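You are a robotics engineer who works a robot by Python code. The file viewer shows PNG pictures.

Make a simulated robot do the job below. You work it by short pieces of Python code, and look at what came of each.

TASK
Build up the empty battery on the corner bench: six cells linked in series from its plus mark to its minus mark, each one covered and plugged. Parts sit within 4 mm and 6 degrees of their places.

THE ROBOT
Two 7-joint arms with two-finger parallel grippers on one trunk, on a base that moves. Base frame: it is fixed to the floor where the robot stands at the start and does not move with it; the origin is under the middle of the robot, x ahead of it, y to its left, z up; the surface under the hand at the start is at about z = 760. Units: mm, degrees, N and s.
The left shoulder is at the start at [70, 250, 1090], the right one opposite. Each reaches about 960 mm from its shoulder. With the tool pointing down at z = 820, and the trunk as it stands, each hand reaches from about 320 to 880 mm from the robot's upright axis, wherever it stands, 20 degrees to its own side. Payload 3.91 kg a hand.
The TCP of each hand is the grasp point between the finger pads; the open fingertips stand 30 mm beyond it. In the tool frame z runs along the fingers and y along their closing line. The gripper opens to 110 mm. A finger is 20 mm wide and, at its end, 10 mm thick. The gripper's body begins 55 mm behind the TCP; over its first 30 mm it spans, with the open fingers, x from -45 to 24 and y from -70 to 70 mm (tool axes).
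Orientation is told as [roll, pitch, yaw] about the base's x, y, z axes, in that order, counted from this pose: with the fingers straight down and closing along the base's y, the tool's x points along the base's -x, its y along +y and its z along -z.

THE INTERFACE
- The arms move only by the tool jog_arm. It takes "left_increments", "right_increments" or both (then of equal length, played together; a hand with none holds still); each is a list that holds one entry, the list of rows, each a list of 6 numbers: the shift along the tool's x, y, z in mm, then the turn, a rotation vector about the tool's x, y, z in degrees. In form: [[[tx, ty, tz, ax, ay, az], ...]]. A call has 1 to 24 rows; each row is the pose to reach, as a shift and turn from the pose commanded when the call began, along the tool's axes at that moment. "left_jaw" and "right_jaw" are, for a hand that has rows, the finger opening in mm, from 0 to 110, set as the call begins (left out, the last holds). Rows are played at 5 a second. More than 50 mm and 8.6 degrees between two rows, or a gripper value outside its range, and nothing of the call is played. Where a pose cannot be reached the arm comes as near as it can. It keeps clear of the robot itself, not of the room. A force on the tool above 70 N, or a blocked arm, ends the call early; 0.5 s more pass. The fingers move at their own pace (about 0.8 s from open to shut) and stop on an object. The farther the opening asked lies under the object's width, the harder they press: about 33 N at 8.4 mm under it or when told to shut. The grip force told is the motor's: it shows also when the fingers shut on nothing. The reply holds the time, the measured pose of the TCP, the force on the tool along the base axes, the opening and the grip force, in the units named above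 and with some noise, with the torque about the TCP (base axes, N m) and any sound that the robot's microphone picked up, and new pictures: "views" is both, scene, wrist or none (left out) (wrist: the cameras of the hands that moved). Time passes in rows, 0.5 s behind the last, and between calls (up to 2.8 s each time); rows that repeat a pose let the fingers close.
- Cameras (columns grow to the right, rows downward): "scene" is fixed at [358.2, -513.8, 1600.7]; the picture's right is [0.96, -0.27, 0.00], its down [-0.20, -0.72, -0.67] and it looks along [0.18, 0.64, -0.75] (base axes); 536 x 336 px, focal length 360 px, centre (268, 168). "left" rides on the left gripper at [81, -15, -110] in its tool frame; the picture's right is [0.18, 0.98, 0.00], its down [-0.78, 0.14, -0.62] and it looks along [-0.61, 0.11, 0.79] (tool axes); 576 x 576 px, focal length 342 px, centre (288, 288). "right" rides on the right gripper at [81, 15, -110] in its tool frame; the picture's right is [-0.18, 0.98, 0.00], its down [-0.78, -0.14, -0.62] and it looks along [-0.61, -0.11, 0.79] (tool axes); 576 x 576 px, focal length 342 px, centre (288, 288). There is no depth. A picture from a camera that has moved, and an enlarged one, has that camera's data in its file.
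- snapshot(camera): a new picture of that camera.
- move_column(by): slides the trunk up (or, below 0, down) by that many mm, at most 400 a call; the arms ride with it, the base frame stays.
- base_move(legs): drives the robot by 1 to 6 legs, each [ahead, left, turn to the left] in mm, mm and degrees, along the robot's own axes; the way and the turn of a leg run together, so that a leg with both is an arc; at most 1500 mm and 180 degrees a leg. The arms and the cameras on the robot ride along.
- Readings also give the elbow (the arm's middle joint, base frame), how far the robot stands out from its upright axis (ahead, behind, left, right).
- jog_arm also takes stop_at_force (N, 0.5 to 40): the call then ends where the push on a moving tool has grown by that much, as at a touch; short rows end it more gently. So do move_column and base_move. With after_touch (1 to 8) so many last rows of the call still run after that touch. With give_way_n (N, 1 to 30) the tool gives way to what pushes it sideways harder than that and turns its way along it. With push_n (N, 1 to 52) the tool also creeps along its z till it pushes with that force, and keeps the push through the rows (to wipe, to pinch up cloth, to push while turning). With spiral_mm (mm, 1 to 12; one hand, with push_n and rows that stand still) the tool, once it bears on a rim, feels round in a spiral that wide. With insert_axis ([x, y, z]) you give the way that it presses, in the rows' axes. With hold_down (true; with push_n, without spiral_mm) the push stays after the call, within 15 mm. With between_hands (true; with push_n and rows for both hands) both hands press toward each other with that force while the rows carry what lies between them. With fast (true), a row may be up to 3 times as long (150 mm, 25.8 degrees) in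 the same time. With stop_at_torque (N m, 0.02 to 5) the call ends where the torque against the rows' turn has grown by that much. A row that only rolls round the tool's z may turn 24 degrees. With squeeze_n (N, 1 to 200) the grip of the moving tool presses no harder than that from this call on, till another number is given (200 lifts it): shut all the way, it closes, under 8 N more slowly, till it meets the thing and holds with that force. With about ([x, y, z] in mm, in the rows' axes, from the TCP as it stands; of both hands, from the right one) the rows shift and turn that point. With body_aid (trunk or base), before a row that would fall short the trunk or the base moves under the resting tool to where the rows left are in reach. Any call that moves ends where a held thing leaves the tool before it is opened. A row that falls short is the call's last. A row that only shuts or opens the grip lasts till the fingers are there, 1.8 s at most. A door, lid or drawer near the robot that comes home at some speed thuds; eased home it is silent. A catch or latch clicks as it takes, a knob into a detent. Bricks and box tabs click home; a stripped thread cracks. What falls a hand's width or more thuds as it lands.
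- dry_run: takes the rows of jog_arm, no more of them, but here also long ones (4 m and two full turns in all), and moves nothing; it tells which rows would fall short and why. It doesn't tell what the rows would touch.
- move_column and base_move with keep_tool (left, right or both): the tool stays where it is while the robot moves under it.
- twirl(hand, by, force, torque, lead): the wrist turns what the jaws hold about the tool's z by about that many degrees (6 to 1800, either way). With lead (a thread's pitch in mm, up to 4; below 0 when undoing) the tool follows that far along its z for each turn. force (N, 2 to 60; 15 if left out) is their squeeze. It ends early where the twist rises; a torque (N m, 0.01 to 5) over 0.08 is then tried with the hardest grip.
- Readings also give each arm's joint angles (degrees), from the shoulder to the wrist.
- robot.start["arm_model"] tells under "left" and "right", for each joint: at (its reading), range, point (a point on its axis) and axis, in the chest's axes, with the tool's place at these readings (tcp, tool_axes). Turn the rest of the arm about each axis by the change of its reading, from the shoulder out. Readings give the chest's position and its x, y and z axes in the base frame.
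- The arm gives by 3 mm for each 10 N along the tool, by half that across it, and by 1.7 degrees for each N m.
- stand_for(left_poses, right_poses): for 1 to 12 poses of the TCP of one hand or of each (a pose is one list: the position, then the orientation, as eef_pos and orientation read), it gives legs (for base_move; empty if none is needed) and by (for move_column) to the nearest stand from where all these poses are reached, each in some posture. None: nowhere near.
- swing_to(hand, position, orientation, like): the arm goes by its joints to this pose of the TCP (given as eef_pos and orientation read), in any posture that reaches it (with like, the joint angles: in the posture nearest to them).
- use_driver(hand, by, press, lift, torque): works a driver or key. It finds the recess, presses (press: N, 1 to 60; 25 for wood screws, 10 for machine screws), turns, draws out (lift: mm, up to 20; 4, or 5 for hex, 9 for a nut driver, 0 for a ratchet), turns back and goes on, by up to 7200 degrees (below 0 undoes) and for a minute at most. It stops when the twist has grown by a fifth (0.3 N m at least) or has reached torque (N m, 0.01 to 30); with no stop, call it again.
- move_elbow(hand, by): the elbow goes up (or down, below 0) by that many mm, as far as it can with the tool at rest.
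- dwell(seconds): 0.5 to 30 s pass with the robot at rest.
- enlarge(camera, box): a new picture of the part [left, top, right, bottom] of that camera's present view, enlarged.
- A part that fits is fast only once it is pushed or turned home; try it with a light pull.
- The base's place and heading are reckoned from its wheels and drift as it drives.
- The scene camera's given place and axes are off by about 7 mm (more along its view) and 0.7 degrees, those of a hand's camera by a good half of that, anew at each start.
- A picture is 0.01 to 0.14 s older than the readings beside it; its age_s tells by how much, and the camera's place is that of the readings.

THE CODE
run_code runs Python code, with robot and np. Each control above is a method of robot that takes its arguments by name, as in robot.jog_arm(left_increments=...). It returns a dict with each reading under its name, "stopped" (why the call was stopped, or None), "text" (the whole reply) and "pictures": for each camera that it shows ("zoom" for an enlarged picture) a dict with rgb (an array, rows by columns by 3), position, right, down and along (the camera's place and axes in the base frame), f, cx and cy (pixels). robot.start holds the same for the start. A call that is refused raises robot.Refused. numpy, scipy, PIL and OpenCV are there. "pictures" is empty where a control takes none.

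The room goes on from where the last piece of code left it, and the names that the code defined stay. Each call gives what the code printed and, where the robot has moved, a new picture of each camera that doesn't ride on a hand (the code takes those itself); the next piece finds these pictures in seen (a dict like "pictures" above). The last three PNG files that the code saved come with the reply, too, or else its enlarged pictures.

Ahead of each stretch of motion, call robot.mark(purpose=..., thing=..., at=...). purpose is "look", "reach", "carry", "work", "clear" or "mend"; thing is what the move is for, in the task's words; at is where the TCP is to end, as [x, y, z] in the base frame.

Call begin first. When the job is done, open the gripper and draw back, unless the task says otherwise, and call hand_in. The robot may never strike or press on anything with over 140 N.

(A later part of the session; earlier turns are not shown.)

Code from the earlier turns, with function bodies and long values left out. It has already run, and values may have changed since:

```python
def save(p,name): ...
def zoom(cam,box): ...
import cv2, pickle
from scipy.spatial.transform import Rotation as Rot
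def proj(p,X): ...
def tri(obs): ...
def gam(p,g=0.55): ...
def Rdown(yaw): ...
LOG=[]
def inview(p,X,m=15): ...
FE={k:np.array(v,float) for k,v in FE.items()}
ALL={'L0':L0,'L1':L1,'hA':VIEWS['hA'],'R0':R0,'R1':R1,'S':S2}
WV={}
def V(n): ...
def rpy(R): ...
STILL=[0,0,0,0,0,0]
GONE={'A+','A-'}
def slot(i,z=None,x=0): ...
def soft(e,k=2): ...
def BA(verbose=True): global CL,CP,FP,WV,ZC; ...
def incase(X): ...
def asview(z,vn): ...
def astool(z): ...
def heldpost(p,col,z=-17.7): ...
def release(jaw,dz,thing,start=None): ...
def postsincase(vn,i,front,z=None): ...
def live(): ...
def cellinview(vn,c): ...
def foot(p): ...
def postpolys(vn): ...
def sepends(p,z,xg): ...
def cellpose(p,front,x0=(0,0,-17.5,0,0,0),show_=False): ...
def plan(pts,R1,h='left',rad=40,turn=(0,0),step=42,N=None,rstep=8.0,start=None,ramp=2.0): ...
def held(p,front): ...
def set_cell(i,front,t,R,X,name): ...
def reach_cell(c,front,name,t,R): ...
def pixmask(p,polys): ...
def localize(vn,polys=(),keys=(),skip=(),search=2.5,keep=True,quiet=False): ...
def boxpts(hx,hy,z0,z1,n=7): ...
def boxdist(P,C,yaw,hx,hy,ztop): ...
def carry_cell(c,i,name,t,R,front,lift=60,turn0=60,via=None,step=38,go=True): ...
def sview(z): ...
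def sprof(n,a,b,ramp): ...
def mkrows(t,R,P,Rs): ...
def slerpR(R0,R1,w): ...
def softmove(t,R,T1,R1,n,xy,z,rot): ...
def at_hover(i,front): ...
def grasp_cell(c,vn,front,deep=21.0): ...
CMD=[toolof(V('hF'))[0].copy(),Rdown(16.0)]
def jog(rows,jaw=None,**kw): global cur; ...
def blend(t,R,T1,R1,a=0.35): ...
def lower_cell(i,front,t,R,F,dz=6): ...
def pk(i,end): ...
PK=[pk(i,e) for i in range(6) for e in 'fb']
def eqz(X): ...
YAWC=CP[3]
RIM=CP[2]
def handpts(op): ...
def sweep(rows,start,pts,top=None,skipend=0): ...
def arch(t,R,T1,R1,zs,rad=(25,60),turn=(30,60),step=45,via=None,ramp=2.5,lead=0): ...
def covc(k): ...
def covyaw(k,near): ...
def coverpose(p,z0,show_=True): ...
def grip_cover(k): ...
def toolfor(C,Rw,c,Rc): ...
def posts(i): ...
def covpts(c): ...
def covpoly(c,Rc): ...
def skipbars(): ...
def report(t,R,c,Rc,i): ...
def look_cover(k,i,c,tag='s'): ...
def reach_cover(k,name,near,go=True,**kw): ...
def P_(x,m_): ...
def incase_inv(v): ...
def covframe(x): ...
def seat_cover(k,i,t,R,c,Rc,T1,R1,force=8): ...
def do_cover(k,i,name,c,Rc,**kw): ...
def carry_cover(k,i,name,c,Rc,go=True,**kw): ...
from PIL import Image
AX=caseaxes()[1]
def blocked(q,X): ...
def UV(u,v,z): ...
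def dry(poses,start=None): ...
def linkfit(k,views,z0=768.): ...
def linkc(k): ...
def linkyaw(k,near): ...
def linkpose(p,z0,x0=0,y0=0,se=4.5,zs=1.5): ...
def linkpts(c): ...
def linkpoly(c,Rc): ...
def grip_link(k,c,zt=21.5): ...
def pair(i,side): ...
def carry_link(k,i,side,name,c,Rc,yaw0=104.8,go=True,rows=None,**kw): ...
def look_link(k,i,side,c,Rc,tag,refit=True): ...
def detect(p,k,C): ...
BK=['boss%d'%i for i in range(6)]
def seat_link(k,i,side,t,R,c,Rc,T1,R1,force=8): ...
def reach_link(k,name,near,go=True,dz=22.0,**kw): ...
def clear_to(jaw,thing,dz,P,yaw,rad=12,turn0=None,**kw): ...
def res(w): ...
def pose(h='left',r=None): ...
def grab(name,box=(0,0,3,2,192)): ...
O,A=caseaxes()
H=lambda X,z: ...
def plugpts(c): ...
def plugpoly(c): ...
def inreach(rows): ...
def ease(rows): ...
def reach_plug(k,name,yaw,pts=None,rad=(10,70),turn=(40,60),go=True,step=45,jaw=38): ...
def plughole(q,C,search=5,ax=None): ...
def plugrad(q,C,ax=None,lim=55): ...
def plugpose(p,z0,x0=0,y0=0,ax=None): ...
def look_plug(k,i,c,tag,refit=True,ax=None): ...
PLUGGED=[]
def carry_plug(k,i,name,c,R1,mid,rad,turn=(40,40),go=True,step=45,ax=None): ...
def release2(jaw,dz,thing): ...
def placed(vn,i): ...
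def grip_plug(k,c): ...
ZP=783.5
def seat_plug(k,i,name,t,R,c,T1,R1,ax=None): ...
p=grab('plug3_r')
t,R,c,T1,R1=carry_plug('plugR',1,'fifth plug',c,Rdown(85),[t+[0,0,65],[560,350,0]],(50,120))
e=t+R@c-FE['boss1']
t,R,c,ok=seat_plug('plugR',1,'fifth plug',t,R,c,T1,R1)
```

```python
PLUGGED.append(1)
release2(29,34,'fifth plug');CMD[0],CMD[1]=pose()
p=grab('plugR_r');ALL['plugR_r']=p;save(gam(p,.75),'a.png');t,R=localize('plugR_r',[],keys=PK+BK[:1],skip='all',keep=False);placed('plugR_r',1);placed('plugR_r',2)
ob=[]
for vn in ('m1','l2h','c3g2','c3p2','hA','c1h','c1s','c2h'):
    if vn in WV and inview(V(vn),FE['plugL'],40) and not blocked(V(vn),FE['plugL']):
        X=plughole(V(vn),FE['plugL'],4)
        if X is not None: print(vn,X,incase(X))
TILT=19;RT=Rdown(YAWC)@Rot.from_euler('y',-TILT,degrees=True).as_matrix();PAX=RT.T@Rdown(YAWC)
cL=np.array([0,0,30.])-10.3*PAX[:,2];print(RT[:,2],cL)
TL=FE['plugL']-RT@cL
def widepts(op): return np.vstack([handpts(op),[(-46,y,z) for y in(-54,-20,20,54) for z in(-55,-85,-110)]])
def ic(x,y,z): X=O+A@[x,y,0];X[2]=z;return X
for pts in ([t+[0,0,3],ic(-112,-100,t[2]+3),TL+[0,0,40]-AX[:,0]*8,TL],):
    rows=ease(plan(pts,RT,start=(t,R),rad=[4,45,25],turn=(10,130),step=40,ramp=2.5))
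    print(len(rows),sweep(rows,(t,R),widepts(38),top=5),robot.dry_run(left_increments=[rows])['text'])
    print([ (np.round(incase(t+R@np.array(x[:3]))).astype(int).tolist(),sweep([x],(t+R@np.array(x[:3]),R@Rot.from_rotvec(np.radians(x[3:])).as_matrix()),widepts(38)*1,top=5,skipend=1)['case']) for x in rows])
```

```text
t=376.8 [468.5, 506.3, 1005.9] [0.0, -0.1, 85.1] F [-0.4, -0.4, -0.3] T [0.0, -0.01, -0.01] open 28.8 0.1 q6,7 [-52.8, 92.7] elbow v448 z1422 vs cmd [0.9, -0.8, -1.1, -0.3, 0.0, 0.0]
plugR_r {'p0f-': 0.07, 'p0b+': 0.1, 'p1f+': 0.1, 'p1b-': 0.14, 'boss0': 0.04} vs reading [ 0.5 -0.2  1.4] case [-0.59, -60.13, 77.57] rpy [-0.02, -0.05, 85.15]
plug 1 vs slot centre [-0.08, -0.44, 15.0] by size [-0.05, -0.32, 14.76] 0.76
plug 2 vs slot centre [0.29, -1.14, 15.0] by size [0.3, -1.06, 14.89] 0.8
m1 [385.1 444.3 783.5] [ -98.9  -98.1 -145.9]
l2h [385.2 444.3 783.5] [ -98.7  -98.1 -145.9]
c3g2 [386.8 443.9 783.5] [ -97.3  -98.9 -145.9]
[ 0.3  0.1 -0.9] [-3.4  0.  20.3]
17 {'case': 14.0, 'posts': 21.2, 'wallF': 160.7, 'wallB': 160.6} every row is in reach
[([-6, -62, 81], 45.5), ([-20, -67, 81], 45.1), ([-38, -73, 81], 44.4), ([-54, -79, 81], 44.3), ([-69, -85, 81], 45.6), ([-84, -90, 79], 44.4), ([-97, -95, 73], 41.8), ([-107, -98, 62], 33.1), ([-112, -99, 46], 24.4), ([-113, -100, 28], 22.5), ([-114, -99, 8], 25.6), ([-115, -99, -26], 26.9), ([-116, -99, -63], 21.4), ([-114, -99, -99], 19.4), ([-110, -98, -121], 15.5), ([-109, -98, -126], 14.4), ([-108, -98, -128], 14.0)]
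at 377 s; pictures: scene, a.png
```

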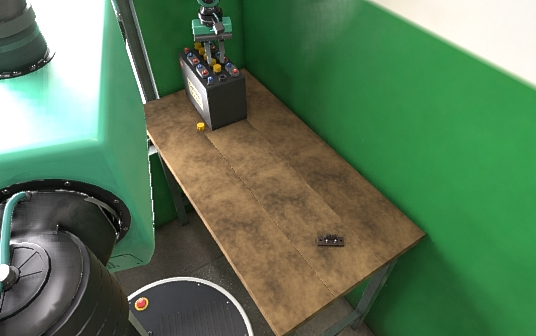

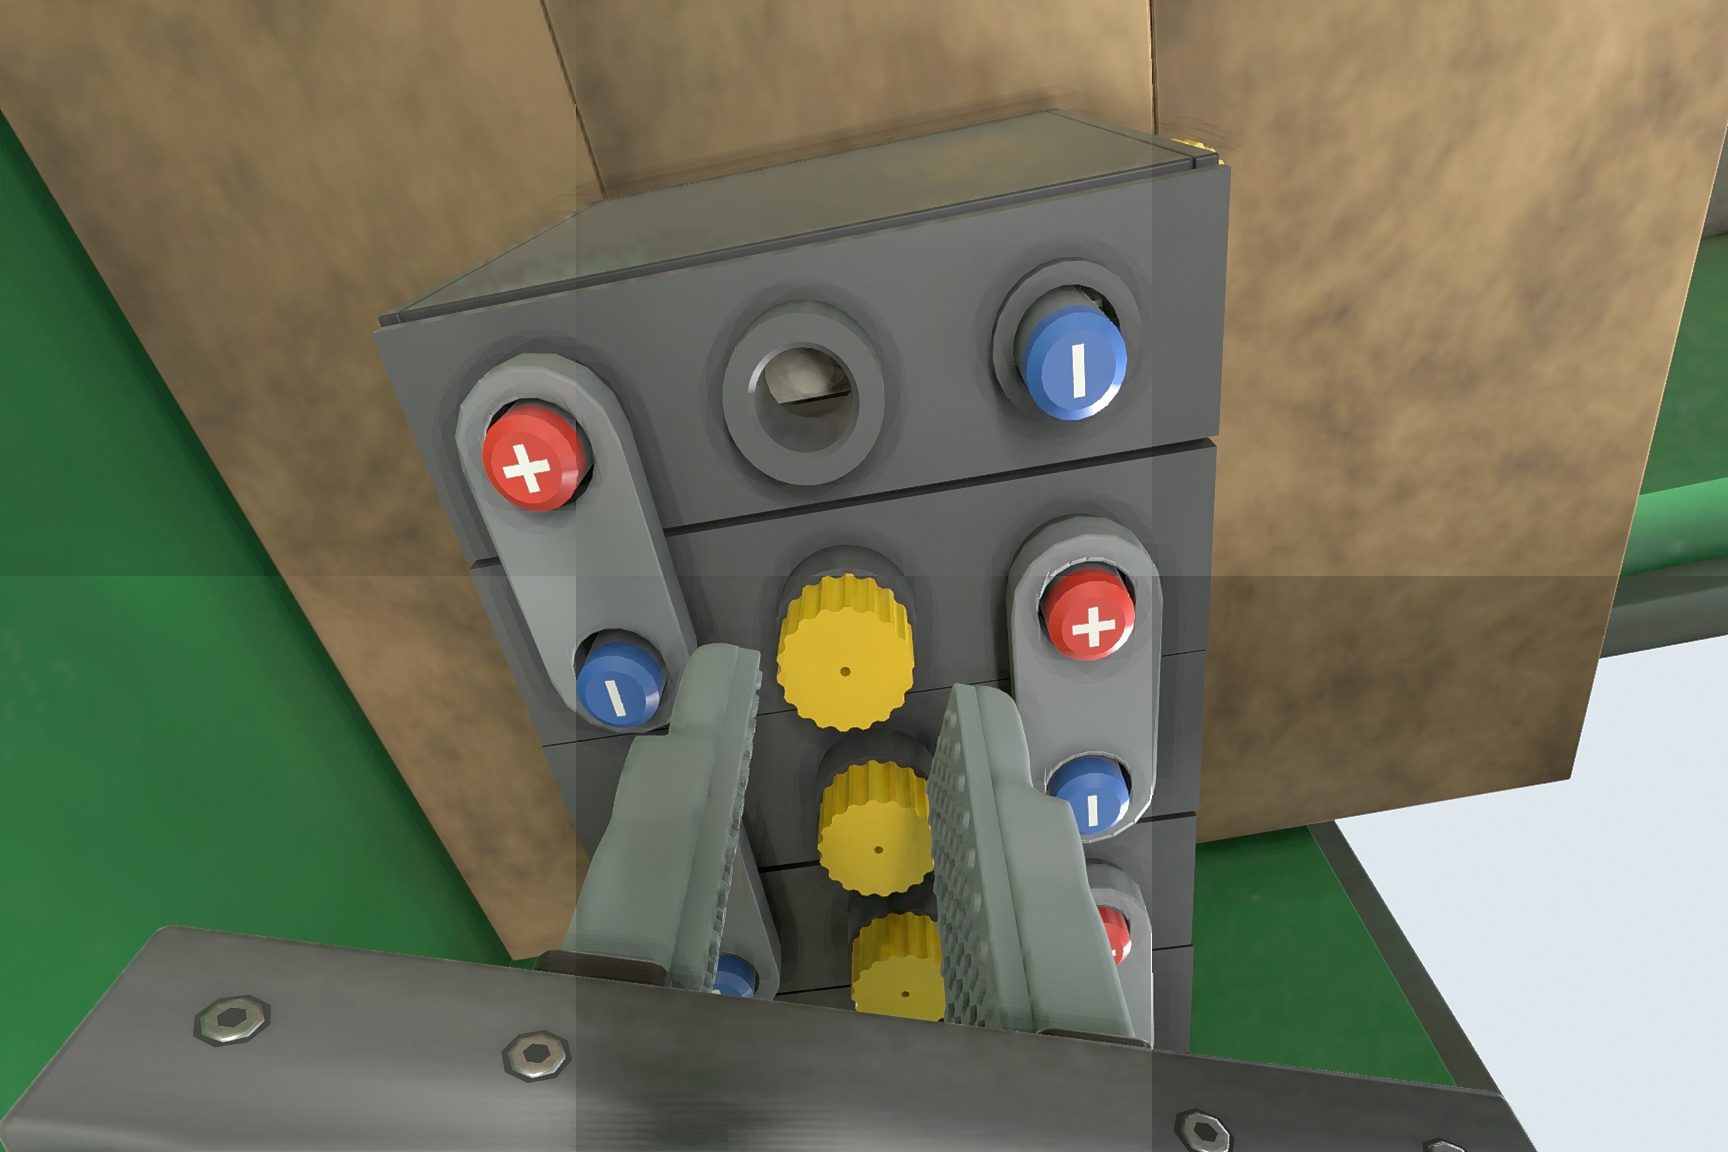

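```python
FE['plugL']=np.array([385.15,444.3,ZP]);TL=FE['plugL']-RT@cL
rows=ease(plan([t+[0,0,3],ic(-112,-100,t[2]+3),TL+[0,0,40]-AX[:,0]*8,TL],RT,start=(t,R),rad=[4,45,25],turn=(10,130),step=40,ramp=2.5));inreach(rows)
robot.mark(purpose='reach',thing='sixth plug, close to the case',at=TL.round().tolist())
r=jog(rows,jaw=38);assert not r['stopped']
p=grab('plugL_p');ALL['plugL_p']=p;save(gam(p,.85),'b.png')
c=plugpose(p,cL[2],cL[0],0,PAX);print('vs aim',c-cL,'world',RT@(c-cL))
```

```text
t=380.5 [374.1, 442.1, 801.9] [0.0, -19.2, 15.0] F [0.7, -0.4, -0.7] T [0.0, 0.02, -0.02] open 38.0 0.1 q6,7 [-27.0, 97.3] elbow v461 z1310 vs cmd [0.4, -0.2, 1.5, 0.0, -0.2, 0.2]
plug top in tool [-3.41, 0.44, 20.52] at guess [-3.22, 0.41, 20.21] fit 0.64 -0.14
vs aim [-0.1  0.4  0.3] world [ 0.   0.5 -0.2]
at 381 s; pictures: scene, b.png
```

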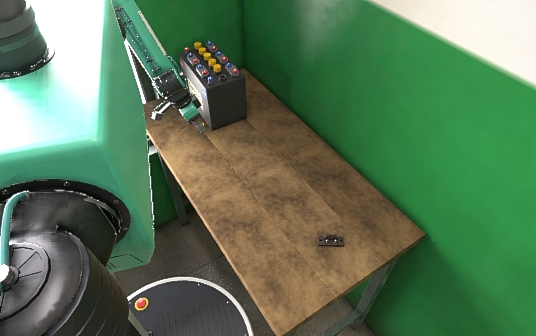

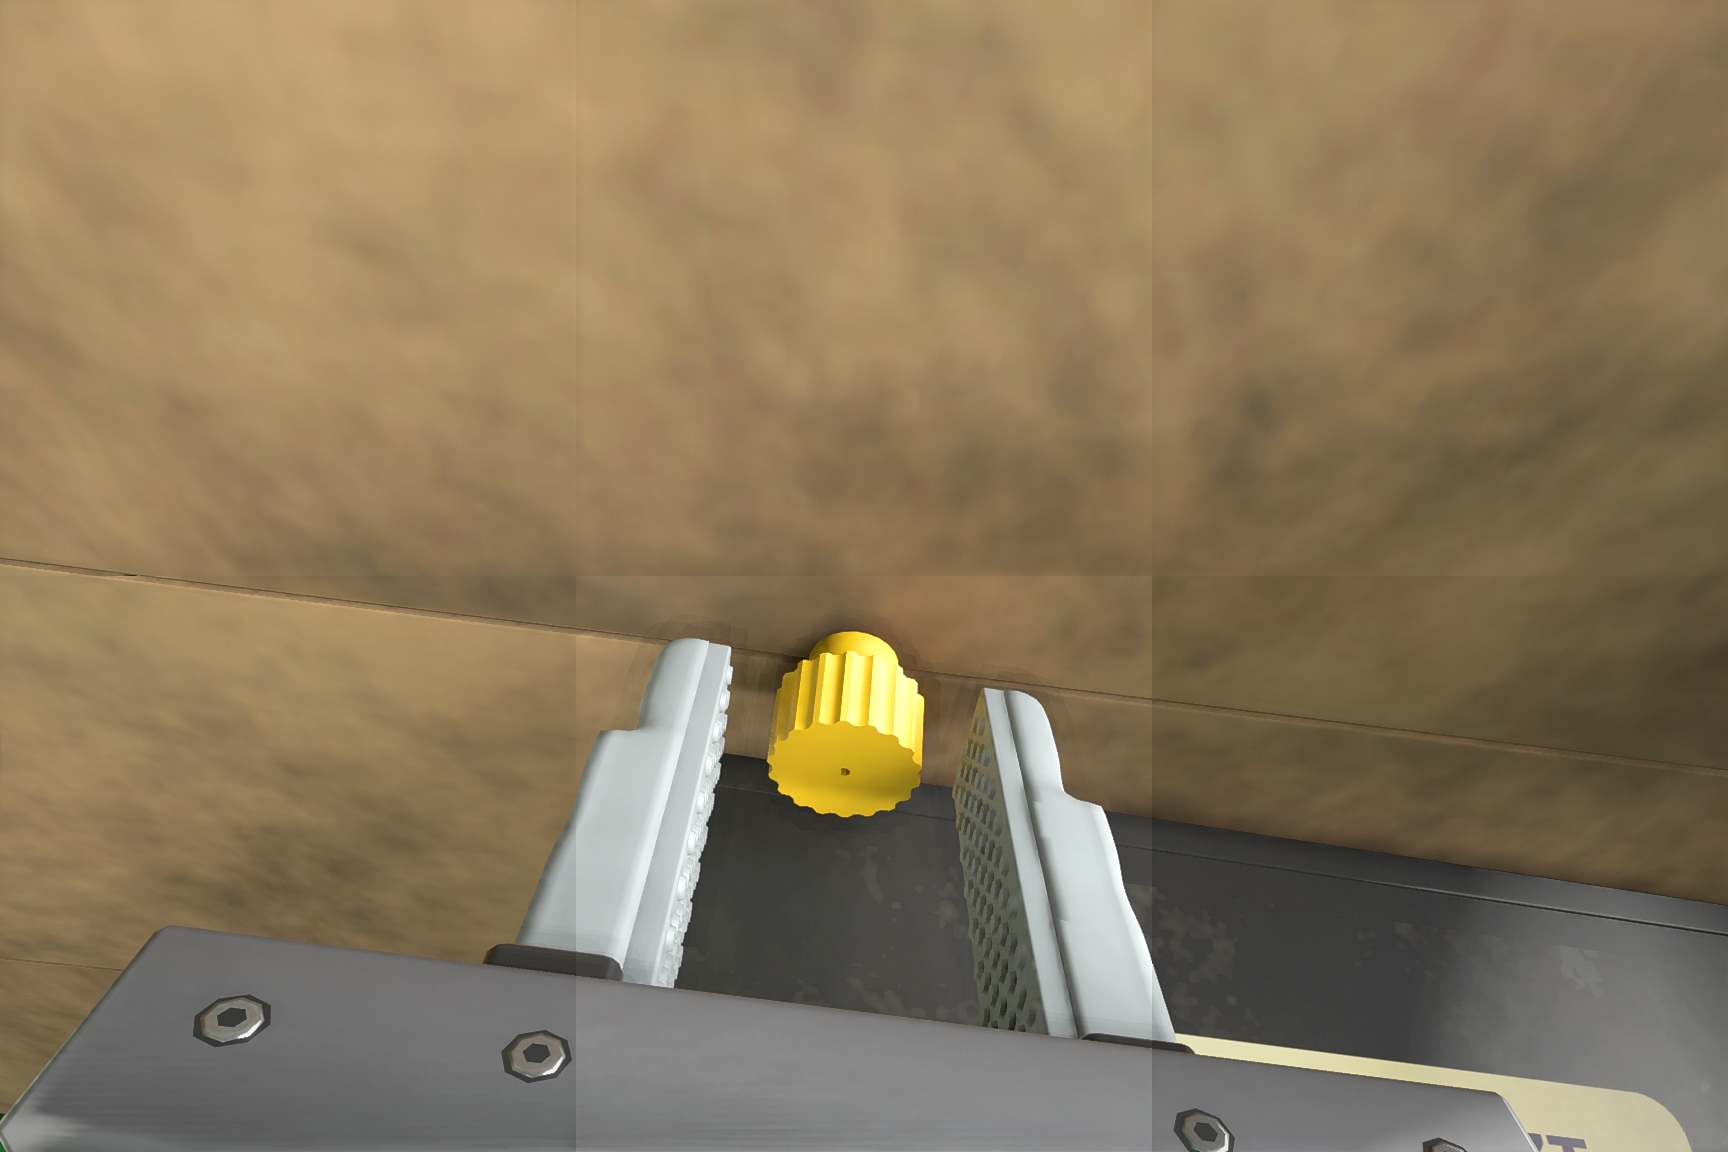

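```python
r=jog([STILL]*3,jaw=0);GONE.add('plugL');assert 20.5<r['left_opening']<25
p=grab('plugL_g');ALL['plugL_g']=p;save(gam(p,.85),'b.png')
c=plugpose(p,c[2],c[0],0,PAX)
_pp=plugpts
def plugpts(c): return (_pp(np.zeros(3))@PAX.T)+c
t,R=pose();print(incase(t+R@c),rpy(R))
R1=Rdown(YAWC)@Rdown(rpy(R)[2]).T@R
t,R,c,T1,R1=carry_plug('plugL',0,'sixth plug',c,R1,[t+[0,0,40]-AX[:,0]*6,ic(-112,-100,0)],(25,45),ax=PAX,step=40)
```

```text
t=381.5 [374.3, 440.5, 802.4] [0.0, -18.9, 14.9] F [0.6, -0.3, -0.5] T [-0.02, -0.02, -0.02] open 22.2 32.9 q6,7 [-27.0, 96.9] elbow v461 z1310 vs cmd [0.6, -1.8, 2.0, -0.1, 0.1, 0.1]
  > left_mean force: [0.03, -0.26, 0.12]
  > right_mean force: [-0.07, 0.03, -0.04]
plug top in tool [-2.99, 0.09, 19.29] at guess [-3.9, 0.22, 20.69] fit 0.73 -0.08
[ -99.9  -99.2 -144.6] [  0.  -18.9  14.9]
12 {'case': 17.8, 'posts': 13.9, 'wallF': 199.2, 'wallB': 227.7}
t=384.2 [471.2, 465.5, 993.9] [0.0, -18.9, 14.9] F [0.8, -0.3, 0.1] T [0.04, 0.01, 0.02] open 22.2 32.9 q6,7 [-20.1, 63.2] elbow v409 z1484 vs cmd [1.0, -0.3, 1.5, -0.1, 0.1, 0.2]
plug top in tool [-3.2, 0.1, 19.64] at guess [-2.97, 0.07, 19.28] fit 0.74 -0.08
plugL_h {'p0f-': 0.05, 'p1f+': 0.06, 'p2f-': 0.03, 'p2b+': 0.07, 'p3b-': 0.04, 'p4b+': 0.04} vs reading [-0.7 -0.5  0.2] case [-9.68, -100.21, 64.36] rpy [0.03, -18.91, 14.85]
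 boss 0 [0.02, 0.05] 12.95 0.53;
plug top vs boss [-0.09, 0.67, 30.82]
at 384 s; pictures: scene, b.png, a.png
```

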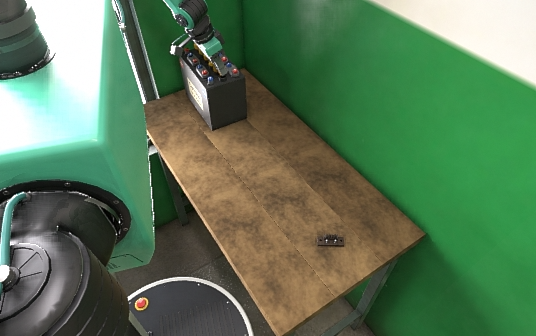

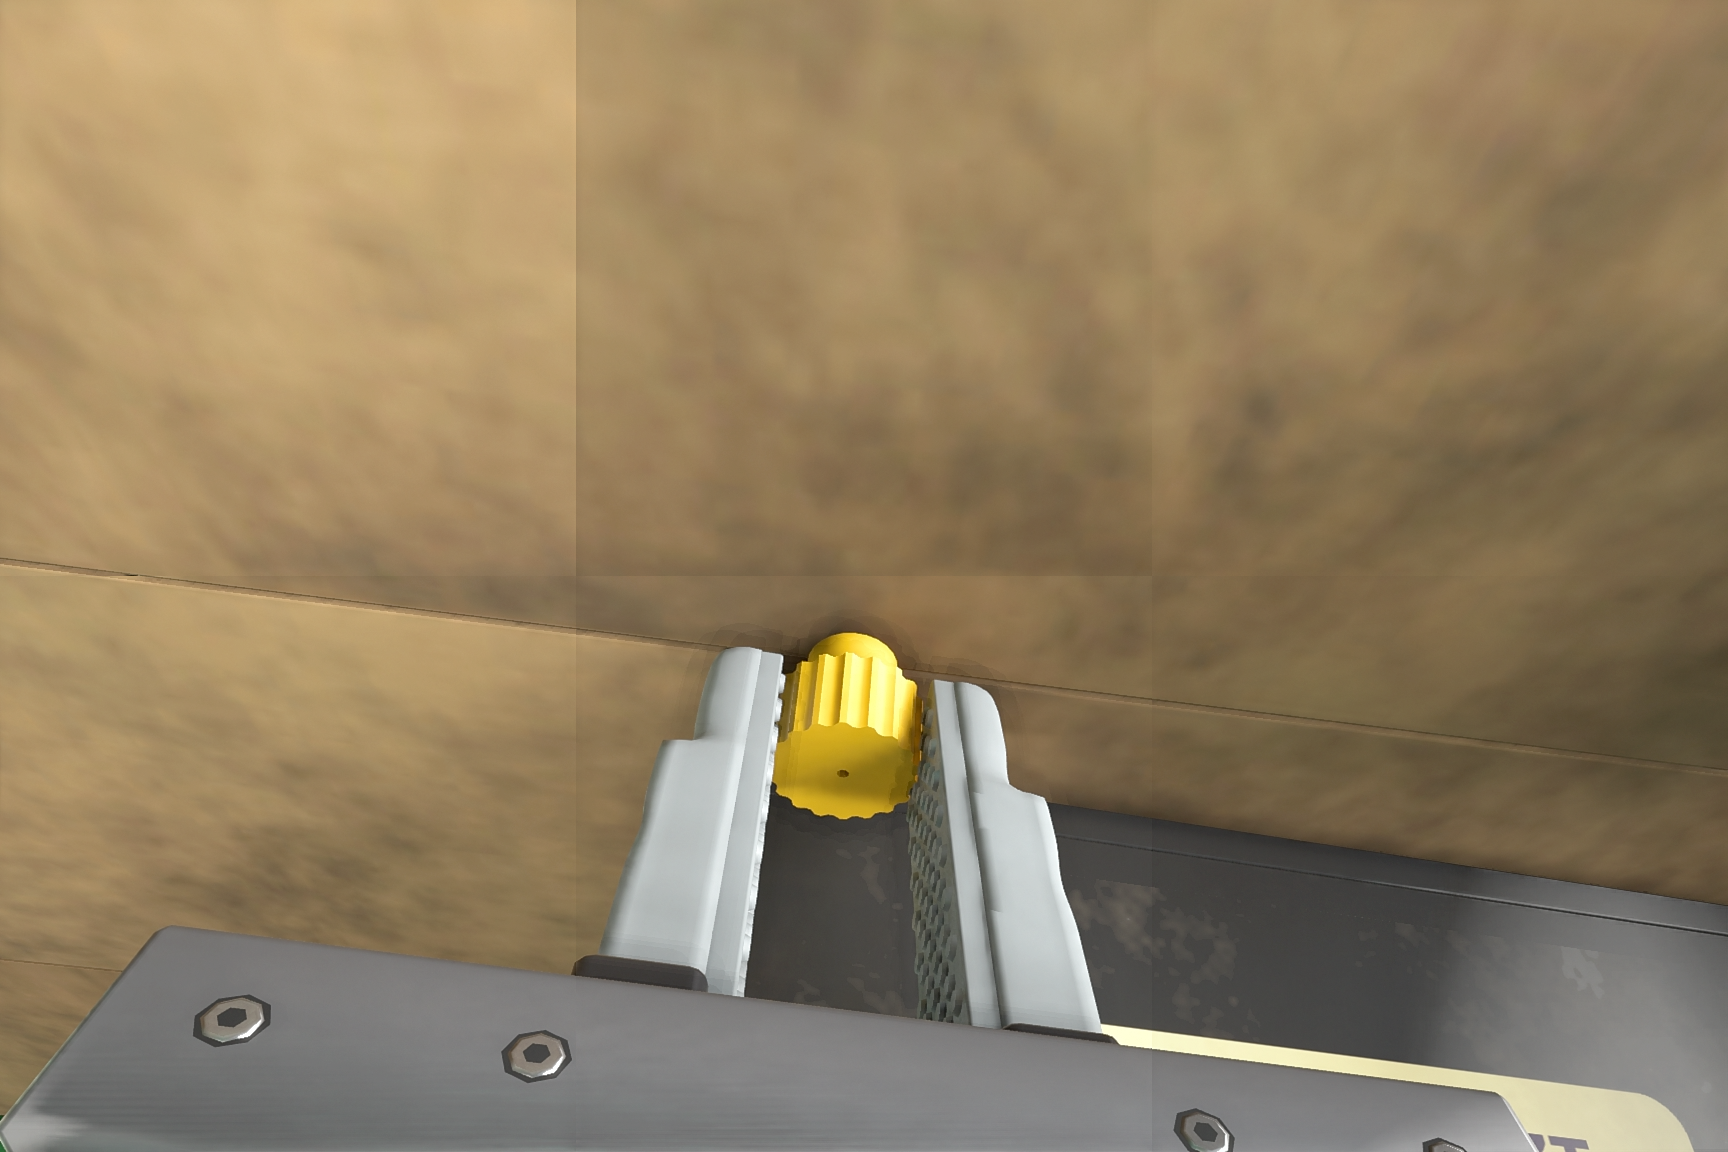

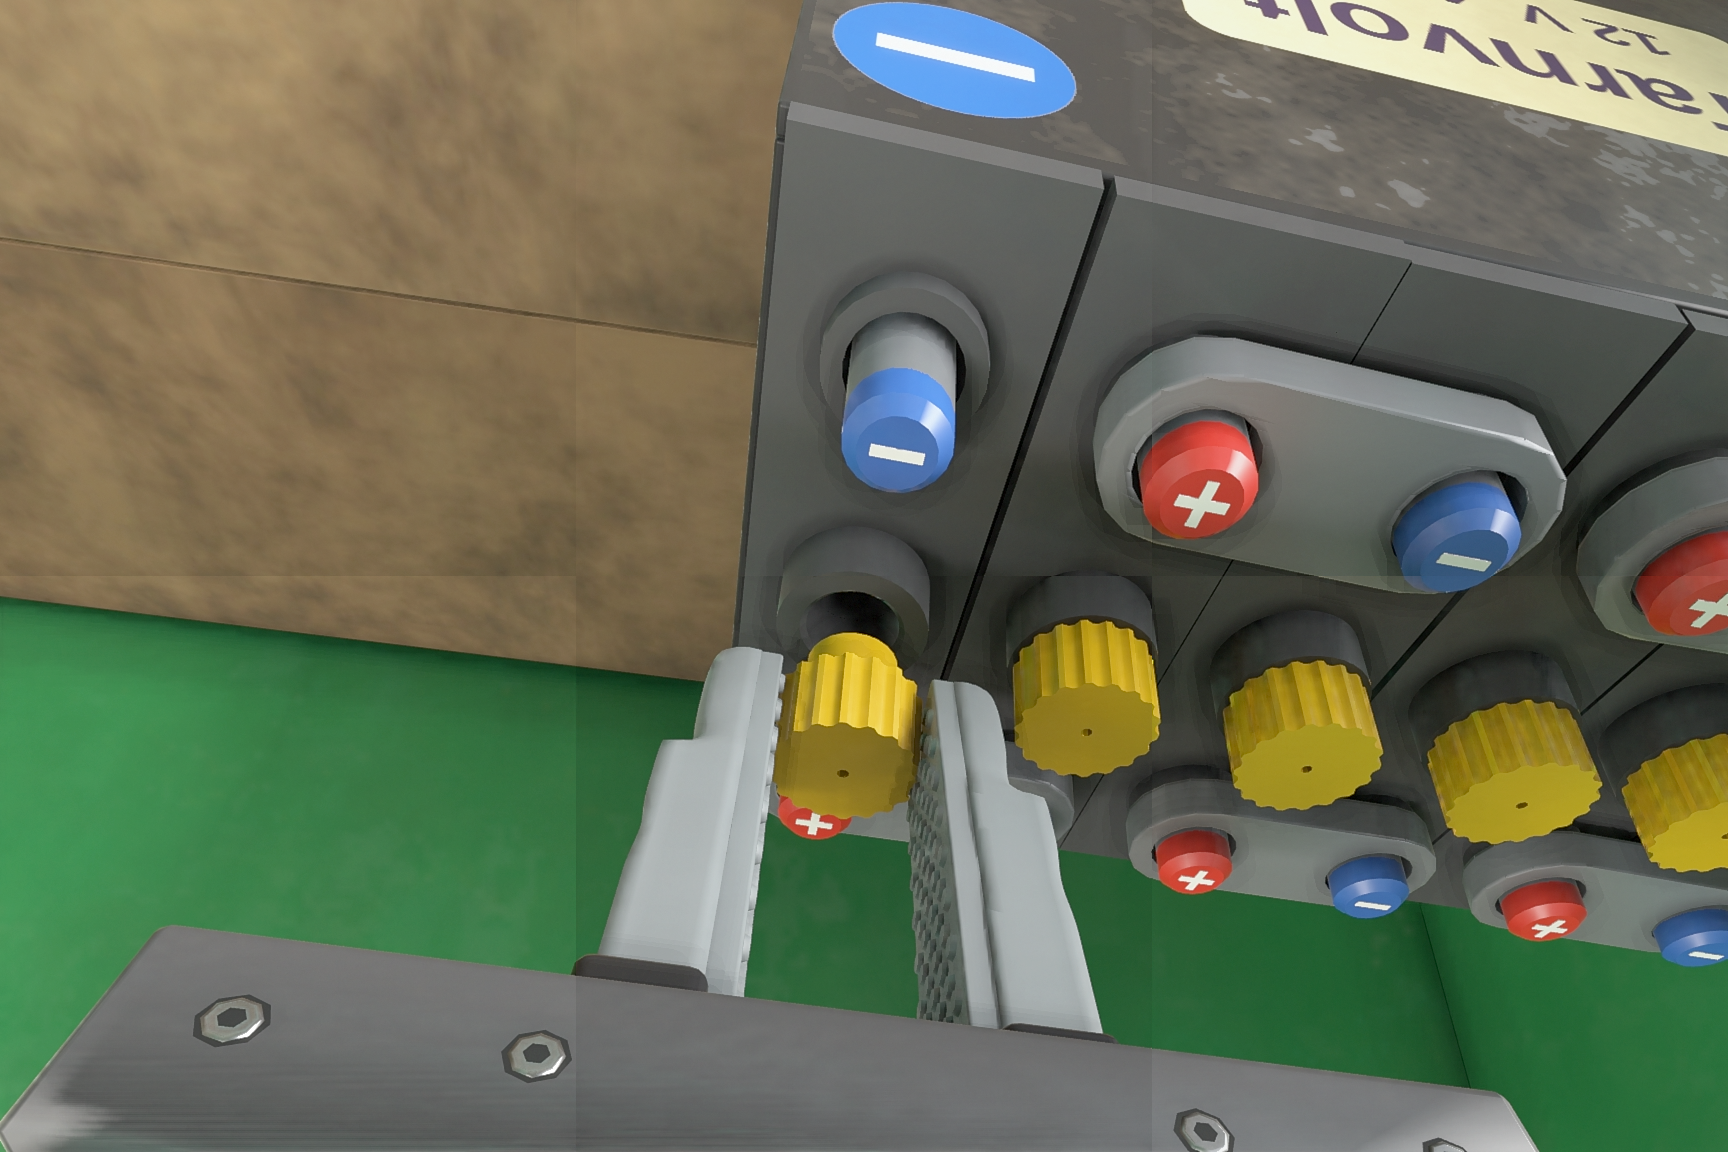

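```python
t,R,c,ok=seat_plug('plugL',0,'sixth plug',t,R,c,T1,R1,ax=PAX);print(ok)
```

```text
t=385.6 [470.1, 463.5, 983.1] [0.0, -18.9, 14.8] F [0.9, 0.4, -1.4] T [0.02, 0.02, 0.0] open 22.2 32.7 q6,7 [-21.4, 64.2] elbow v415 z1474 vs cmd [-0.3, -1.7, 0.9, -0.0, 0.1, 0.2]
plug top in tool [-3.18, 0.1, 19.6] at guess [-3.21, 0.11, 19.64] fit 0.75 -0.08
plugL_m {'p0f-': 0.05, 'p0b+': 0.04, 'p1f+': 0.06, 'p2f-': 0.04, 'p2b+': 0.04, 'p3b-': 0.05, 'p4b+': 0.07} vs reading [0.4 0.2 1.3] case [-10.03, -101.47, 54.67] rpy [0.05, -18.93, 14.79]

plug top vs boss [-0.46, -0.59, 21.16]
t=386.5 [469.8, 463.7, 976.8] [0.1, -19.2, 15.0] F [-1.9, 0.4, 13.2] T [-0.01, 0.0, 0.04] open 22.2 32.2 q6,7 [-22.0, 64.8] elbow v418 z1460 vs cmd [-0.7, -1.9, 5.4, 0.1, -0.2, 0.4]
  > heard: snap
plug top in tool [-3.39, 0.15, 19.91] at guess [-3.23, 0.12, 19.65] fit 0.76 -0.06
plugL_s {'p0f-': 0.03, 'p0b+': 0.06, 'p1f+': 0.06, 'p2f-': 0.11, 'p2b+': 0.02, 'p3b-': 0.03, 'p4b+': 0.05} vs reading [0.6 0.5 0.9] case [-9.94, -100.98, 47.98] rpy [0.11, -19.2, 14.88]

plug top vs boss [0.02, -0.02, 14.29]
True
at 387 s; pictures: scene, a.png
```

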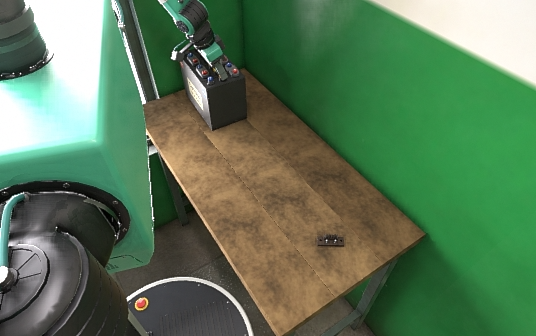

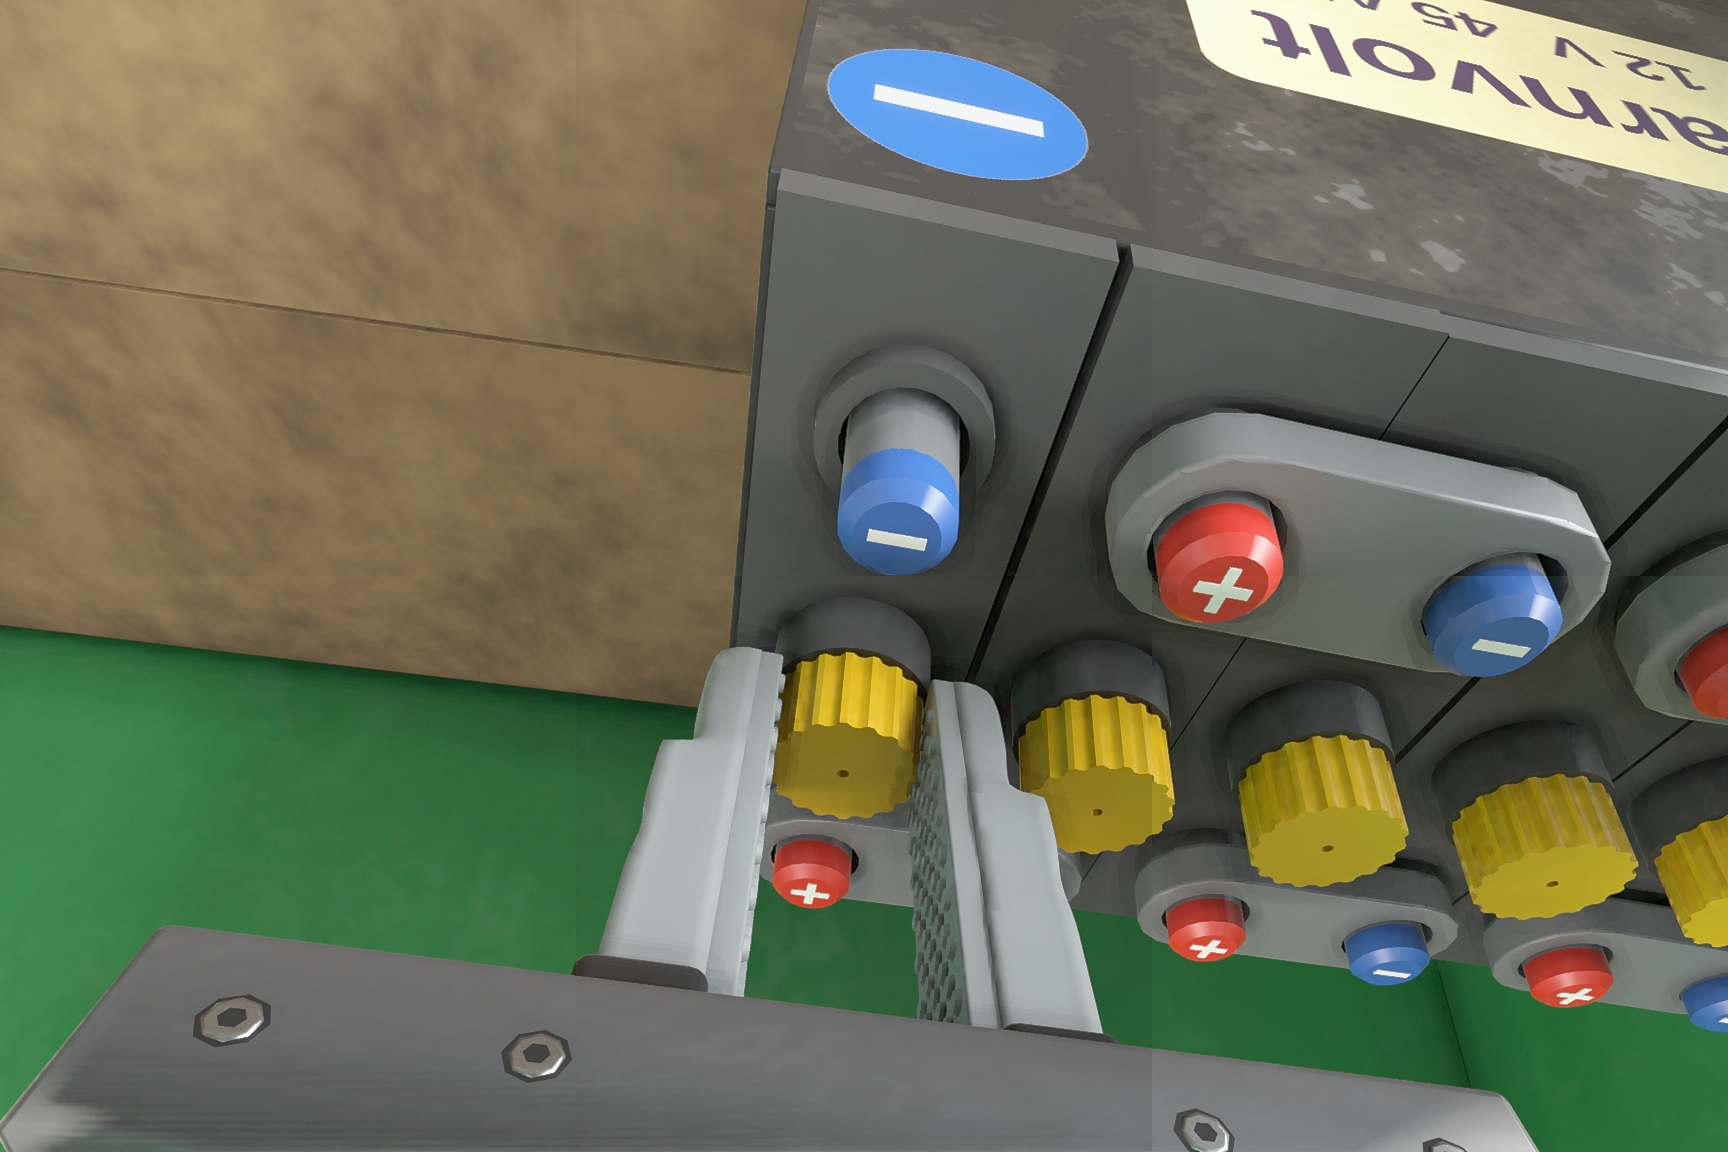

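```python
PLUGGED.append(0)
release2(28,36,'sixth plug');CMD[0],CMD[1]=pose()
t,R=pose();T1=ic(-65,-45,1095)
rows=plan([t+[0,0,45],T1],RT,start=(t,R),rad=30,step=40,ramp=2);inreach(rows);print(len(rows),sweep(rows,(t,R),handpts(110),top=5))
robot.mark(purpose='clear',thing='finished battery',at=T1.round().tolist())
r=jog(rows,jaw=110)
p=grab('end');ALL['end']=p;save(gam(p,.75),'a.png');t,R=localize('end',[],keys=PK,skip='all',keep=False)
z=zoom('scene',[165,25,265,135]);Image.fromarray(z['rgb']).resize((z['rgb'].shape[1]*2,z['rgb'].shape[0]*2),Image.LANCZOS).save('b.png')
```

```text
t=389.2 [471.2, 465.5, 1007.9] [0.1, -18.9, 14.9] F [0.1, 0.4, -1.1] T [0.01, 0.0, -0.05] open 27.7 0.0 q6,7 [-18.3, 60.9] elbow v397 z1505 vs cmd [0.5, -0.2, 0.5, 0.0, 0.1, 0.3]
6 {'case': 41.6, 'posts': 20.3, 'wallF': 130.1, 'wallB': 215.2}
t=391.1 [401.2, 503.2, 1094.2] [0.1, -19.1, 14.6] F [-0.5, -0.4, 0.7] T [-0.02, 0.01, 0.02] open 109.9 0.1 q6,7 [9.6, 89.9] elbow v286 z1615 vs cmd [-1.7, -1.1, -1.1, 0.1, -0.1, -0.2]
end {'p0f-': 0.03, 'p0b+': 0.07, 'p1f+': 0.03, 'p1b-': 0.03, 'p2f-': 0.05, 'p2b+': 0.05, 'p3f+': 0.12, 'p3b-': 0.02, 'p4f-': 0.06, 'p4b+': 0.04, 'p5f+': 0.11} vs reading [ 2.3 -0.2  1.5] case [-64.69, -46.42, 165.99] rpy [0.05, -19.11, 14.57]
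at 391 s; pictures: scene, a.png, b.png
```

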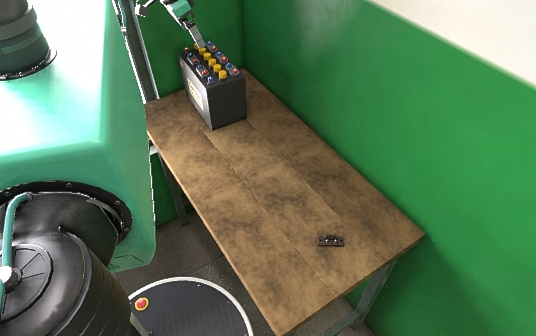

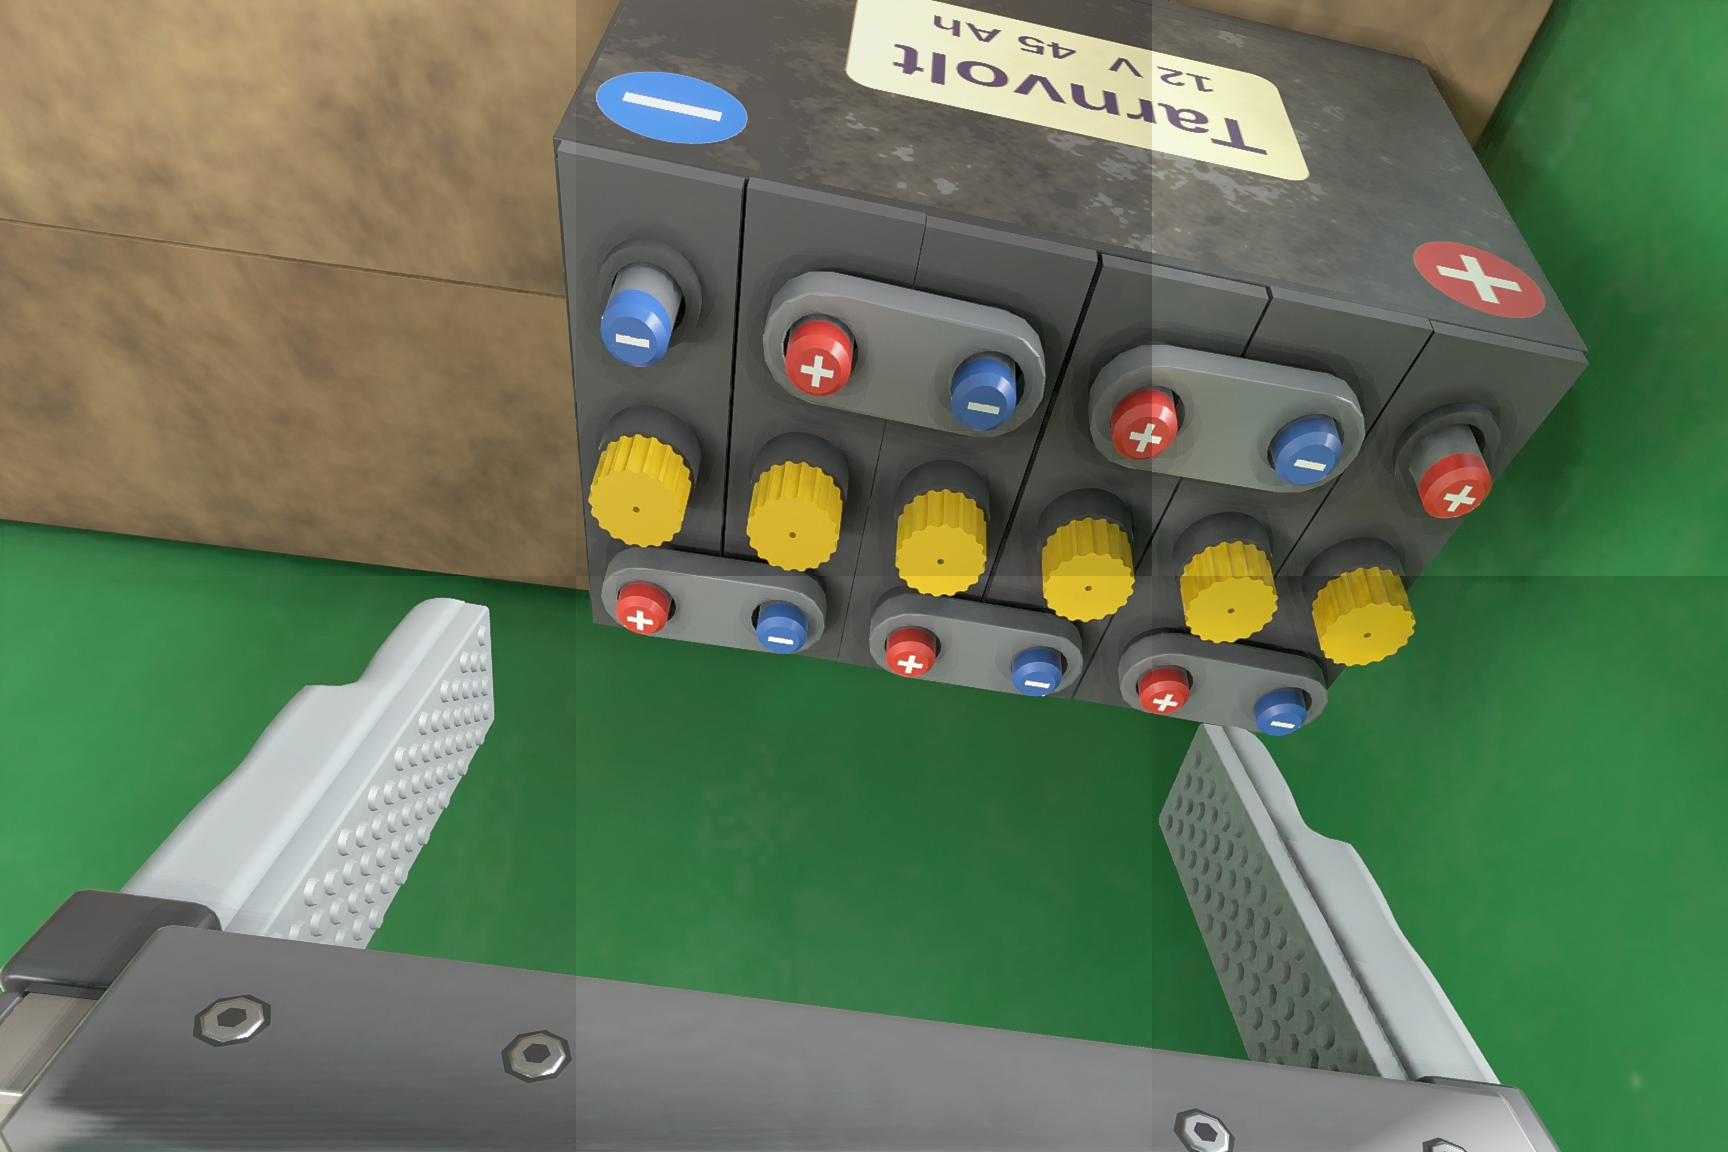

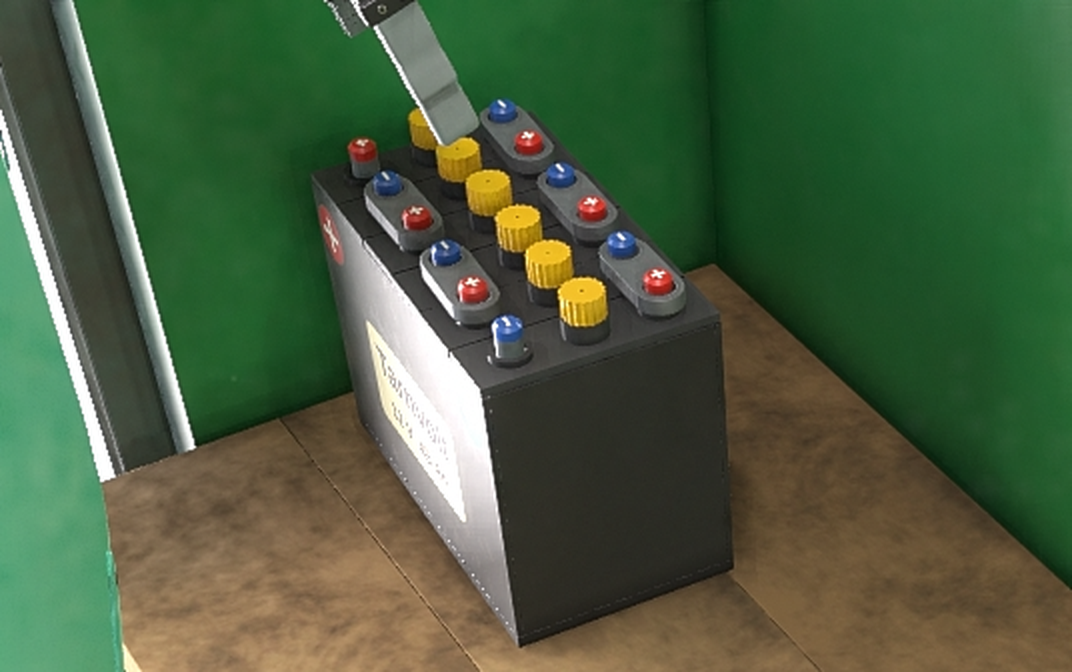

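```python
q=V('end')
other={5:'plug1_r',4:'plug1_r',3:'plug2_r',2:'plug3_r',1:'plugR_r'}
for i in range(6):
    C=slot(i,RIM+30.5);X=plughole(q,C,4,AX);s='plug %d at nominal height: %s'%(i,np.round(incase(X)-incase(C),1)[:2])
    if i in other:
        q2=V(other[i]);Y=plughole(q2,C,4,AX);P,e=tri([(q,*proj(q,X)),(q2,*proj(q2,Y))]);s+='  two views: %s'%np.round(incase(P)-incase(slot(i,RIM+16)),1)
    print(s)
print('posts vs nominal',[np.round(incase(FE[pk(i,s)])-incase(slot(i,RIM+26.2,x)),1).tolist() for i in range(6) for s,x in(('f',-43),('b',43))])
im=(255*(q['rgb']/255.)**.7).astype(np.uint8).copy()
def dots(P,col):
    for u,v in proj(q,P):cv2.circle(im,(int(round(u)),int(round(v))),1,col,-1)
for i,x in((0,43),(1,-43),(2,43),(3,-43),(4,43)):
    C=(slot(i,RIM+18.4,x)+slot(i+1,RIM+18.4,x))/2;a=np.linspace(0,np.pi,20)
    P=[(13.3*np.cos(b),20+13.3*np.sin(b),0) for b in a]+[(-13.3*np.cos(b),-20-13.3*np.sin(b),0) for b in a]+[(s*13.3,y,0) for s in(-1,1) for y in np.arange(-20,20,2.)]
    dots(C+np.array(P)@AX.T,(255,0,255))
for i in range(6):
    P=[(-68.8,y,0) for y in np.arange(-19.6,19.7,2)]+[(68.8,y,0) for y in np.arange(-19.6,19.7,2)]+[(x,s*19.6,0) for s in(-1,1) for x in np.arange(-68,-56,2.)]
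    dots(slot(i,RIM+5.0)+np.array(P)@AX.T,(0,255,255))
Image.fromarray(cv2.resize(im[100:780,520:1620],None,fx=1.6,fy=1.6,interpolation=cv2.INTER_CUBIC)).save('c.png')
print('largest force read',max(np.linalg.norm(r['left_force']) for r in LOG),[l for r in LOG for l in r['text'].split('\n') if l.startswith('heard')])
```

```text
plug 0 at nominal height: [ 0.3 -0.3]
plug 1 at nominal height: [-0.2  0.1]  two views: [ 0.   0.  14.1]
plug 2 at nominal height: [ 0.1 -0.4]  two views: [ 0.4 -0.3 14.2]
plug 3 at nominal height: [0.6 0.4]  two views: [ 0.8  0.5 14.2]
plug 4 at nominal height: [-0.1  0.6]  two views: [ 0.2  0.8 14.2]
plug 5 at nominal height: [0.2 0.6]  two views: [ 0.4  0.8 14.2]
posts vs nominal [[0.6, -1.0, 0.0], [0.6, -0.9, 0.0], [-0.4, 0.7, 0.0], [-0.4, 0.6, 0.0], [0.8, -0.0, 0.0], [0.8, 0.1, 0.0], [0.6, -0.7, 0.0], [0.6, -0.2, 0.0], [-0.4, 0.1, 0.0], [-0.4, 0.5, 0.0], [1.0, -0.1, 0.0], [1.0, -0.3, 0.0]]
largest force read 16.662232743543104 ['heard: snap', 'heard: snap', 'heard: snap', 'heard: snap', 'heard: snap', 'heard: snap']
at 391 s; pictures: c.png
```

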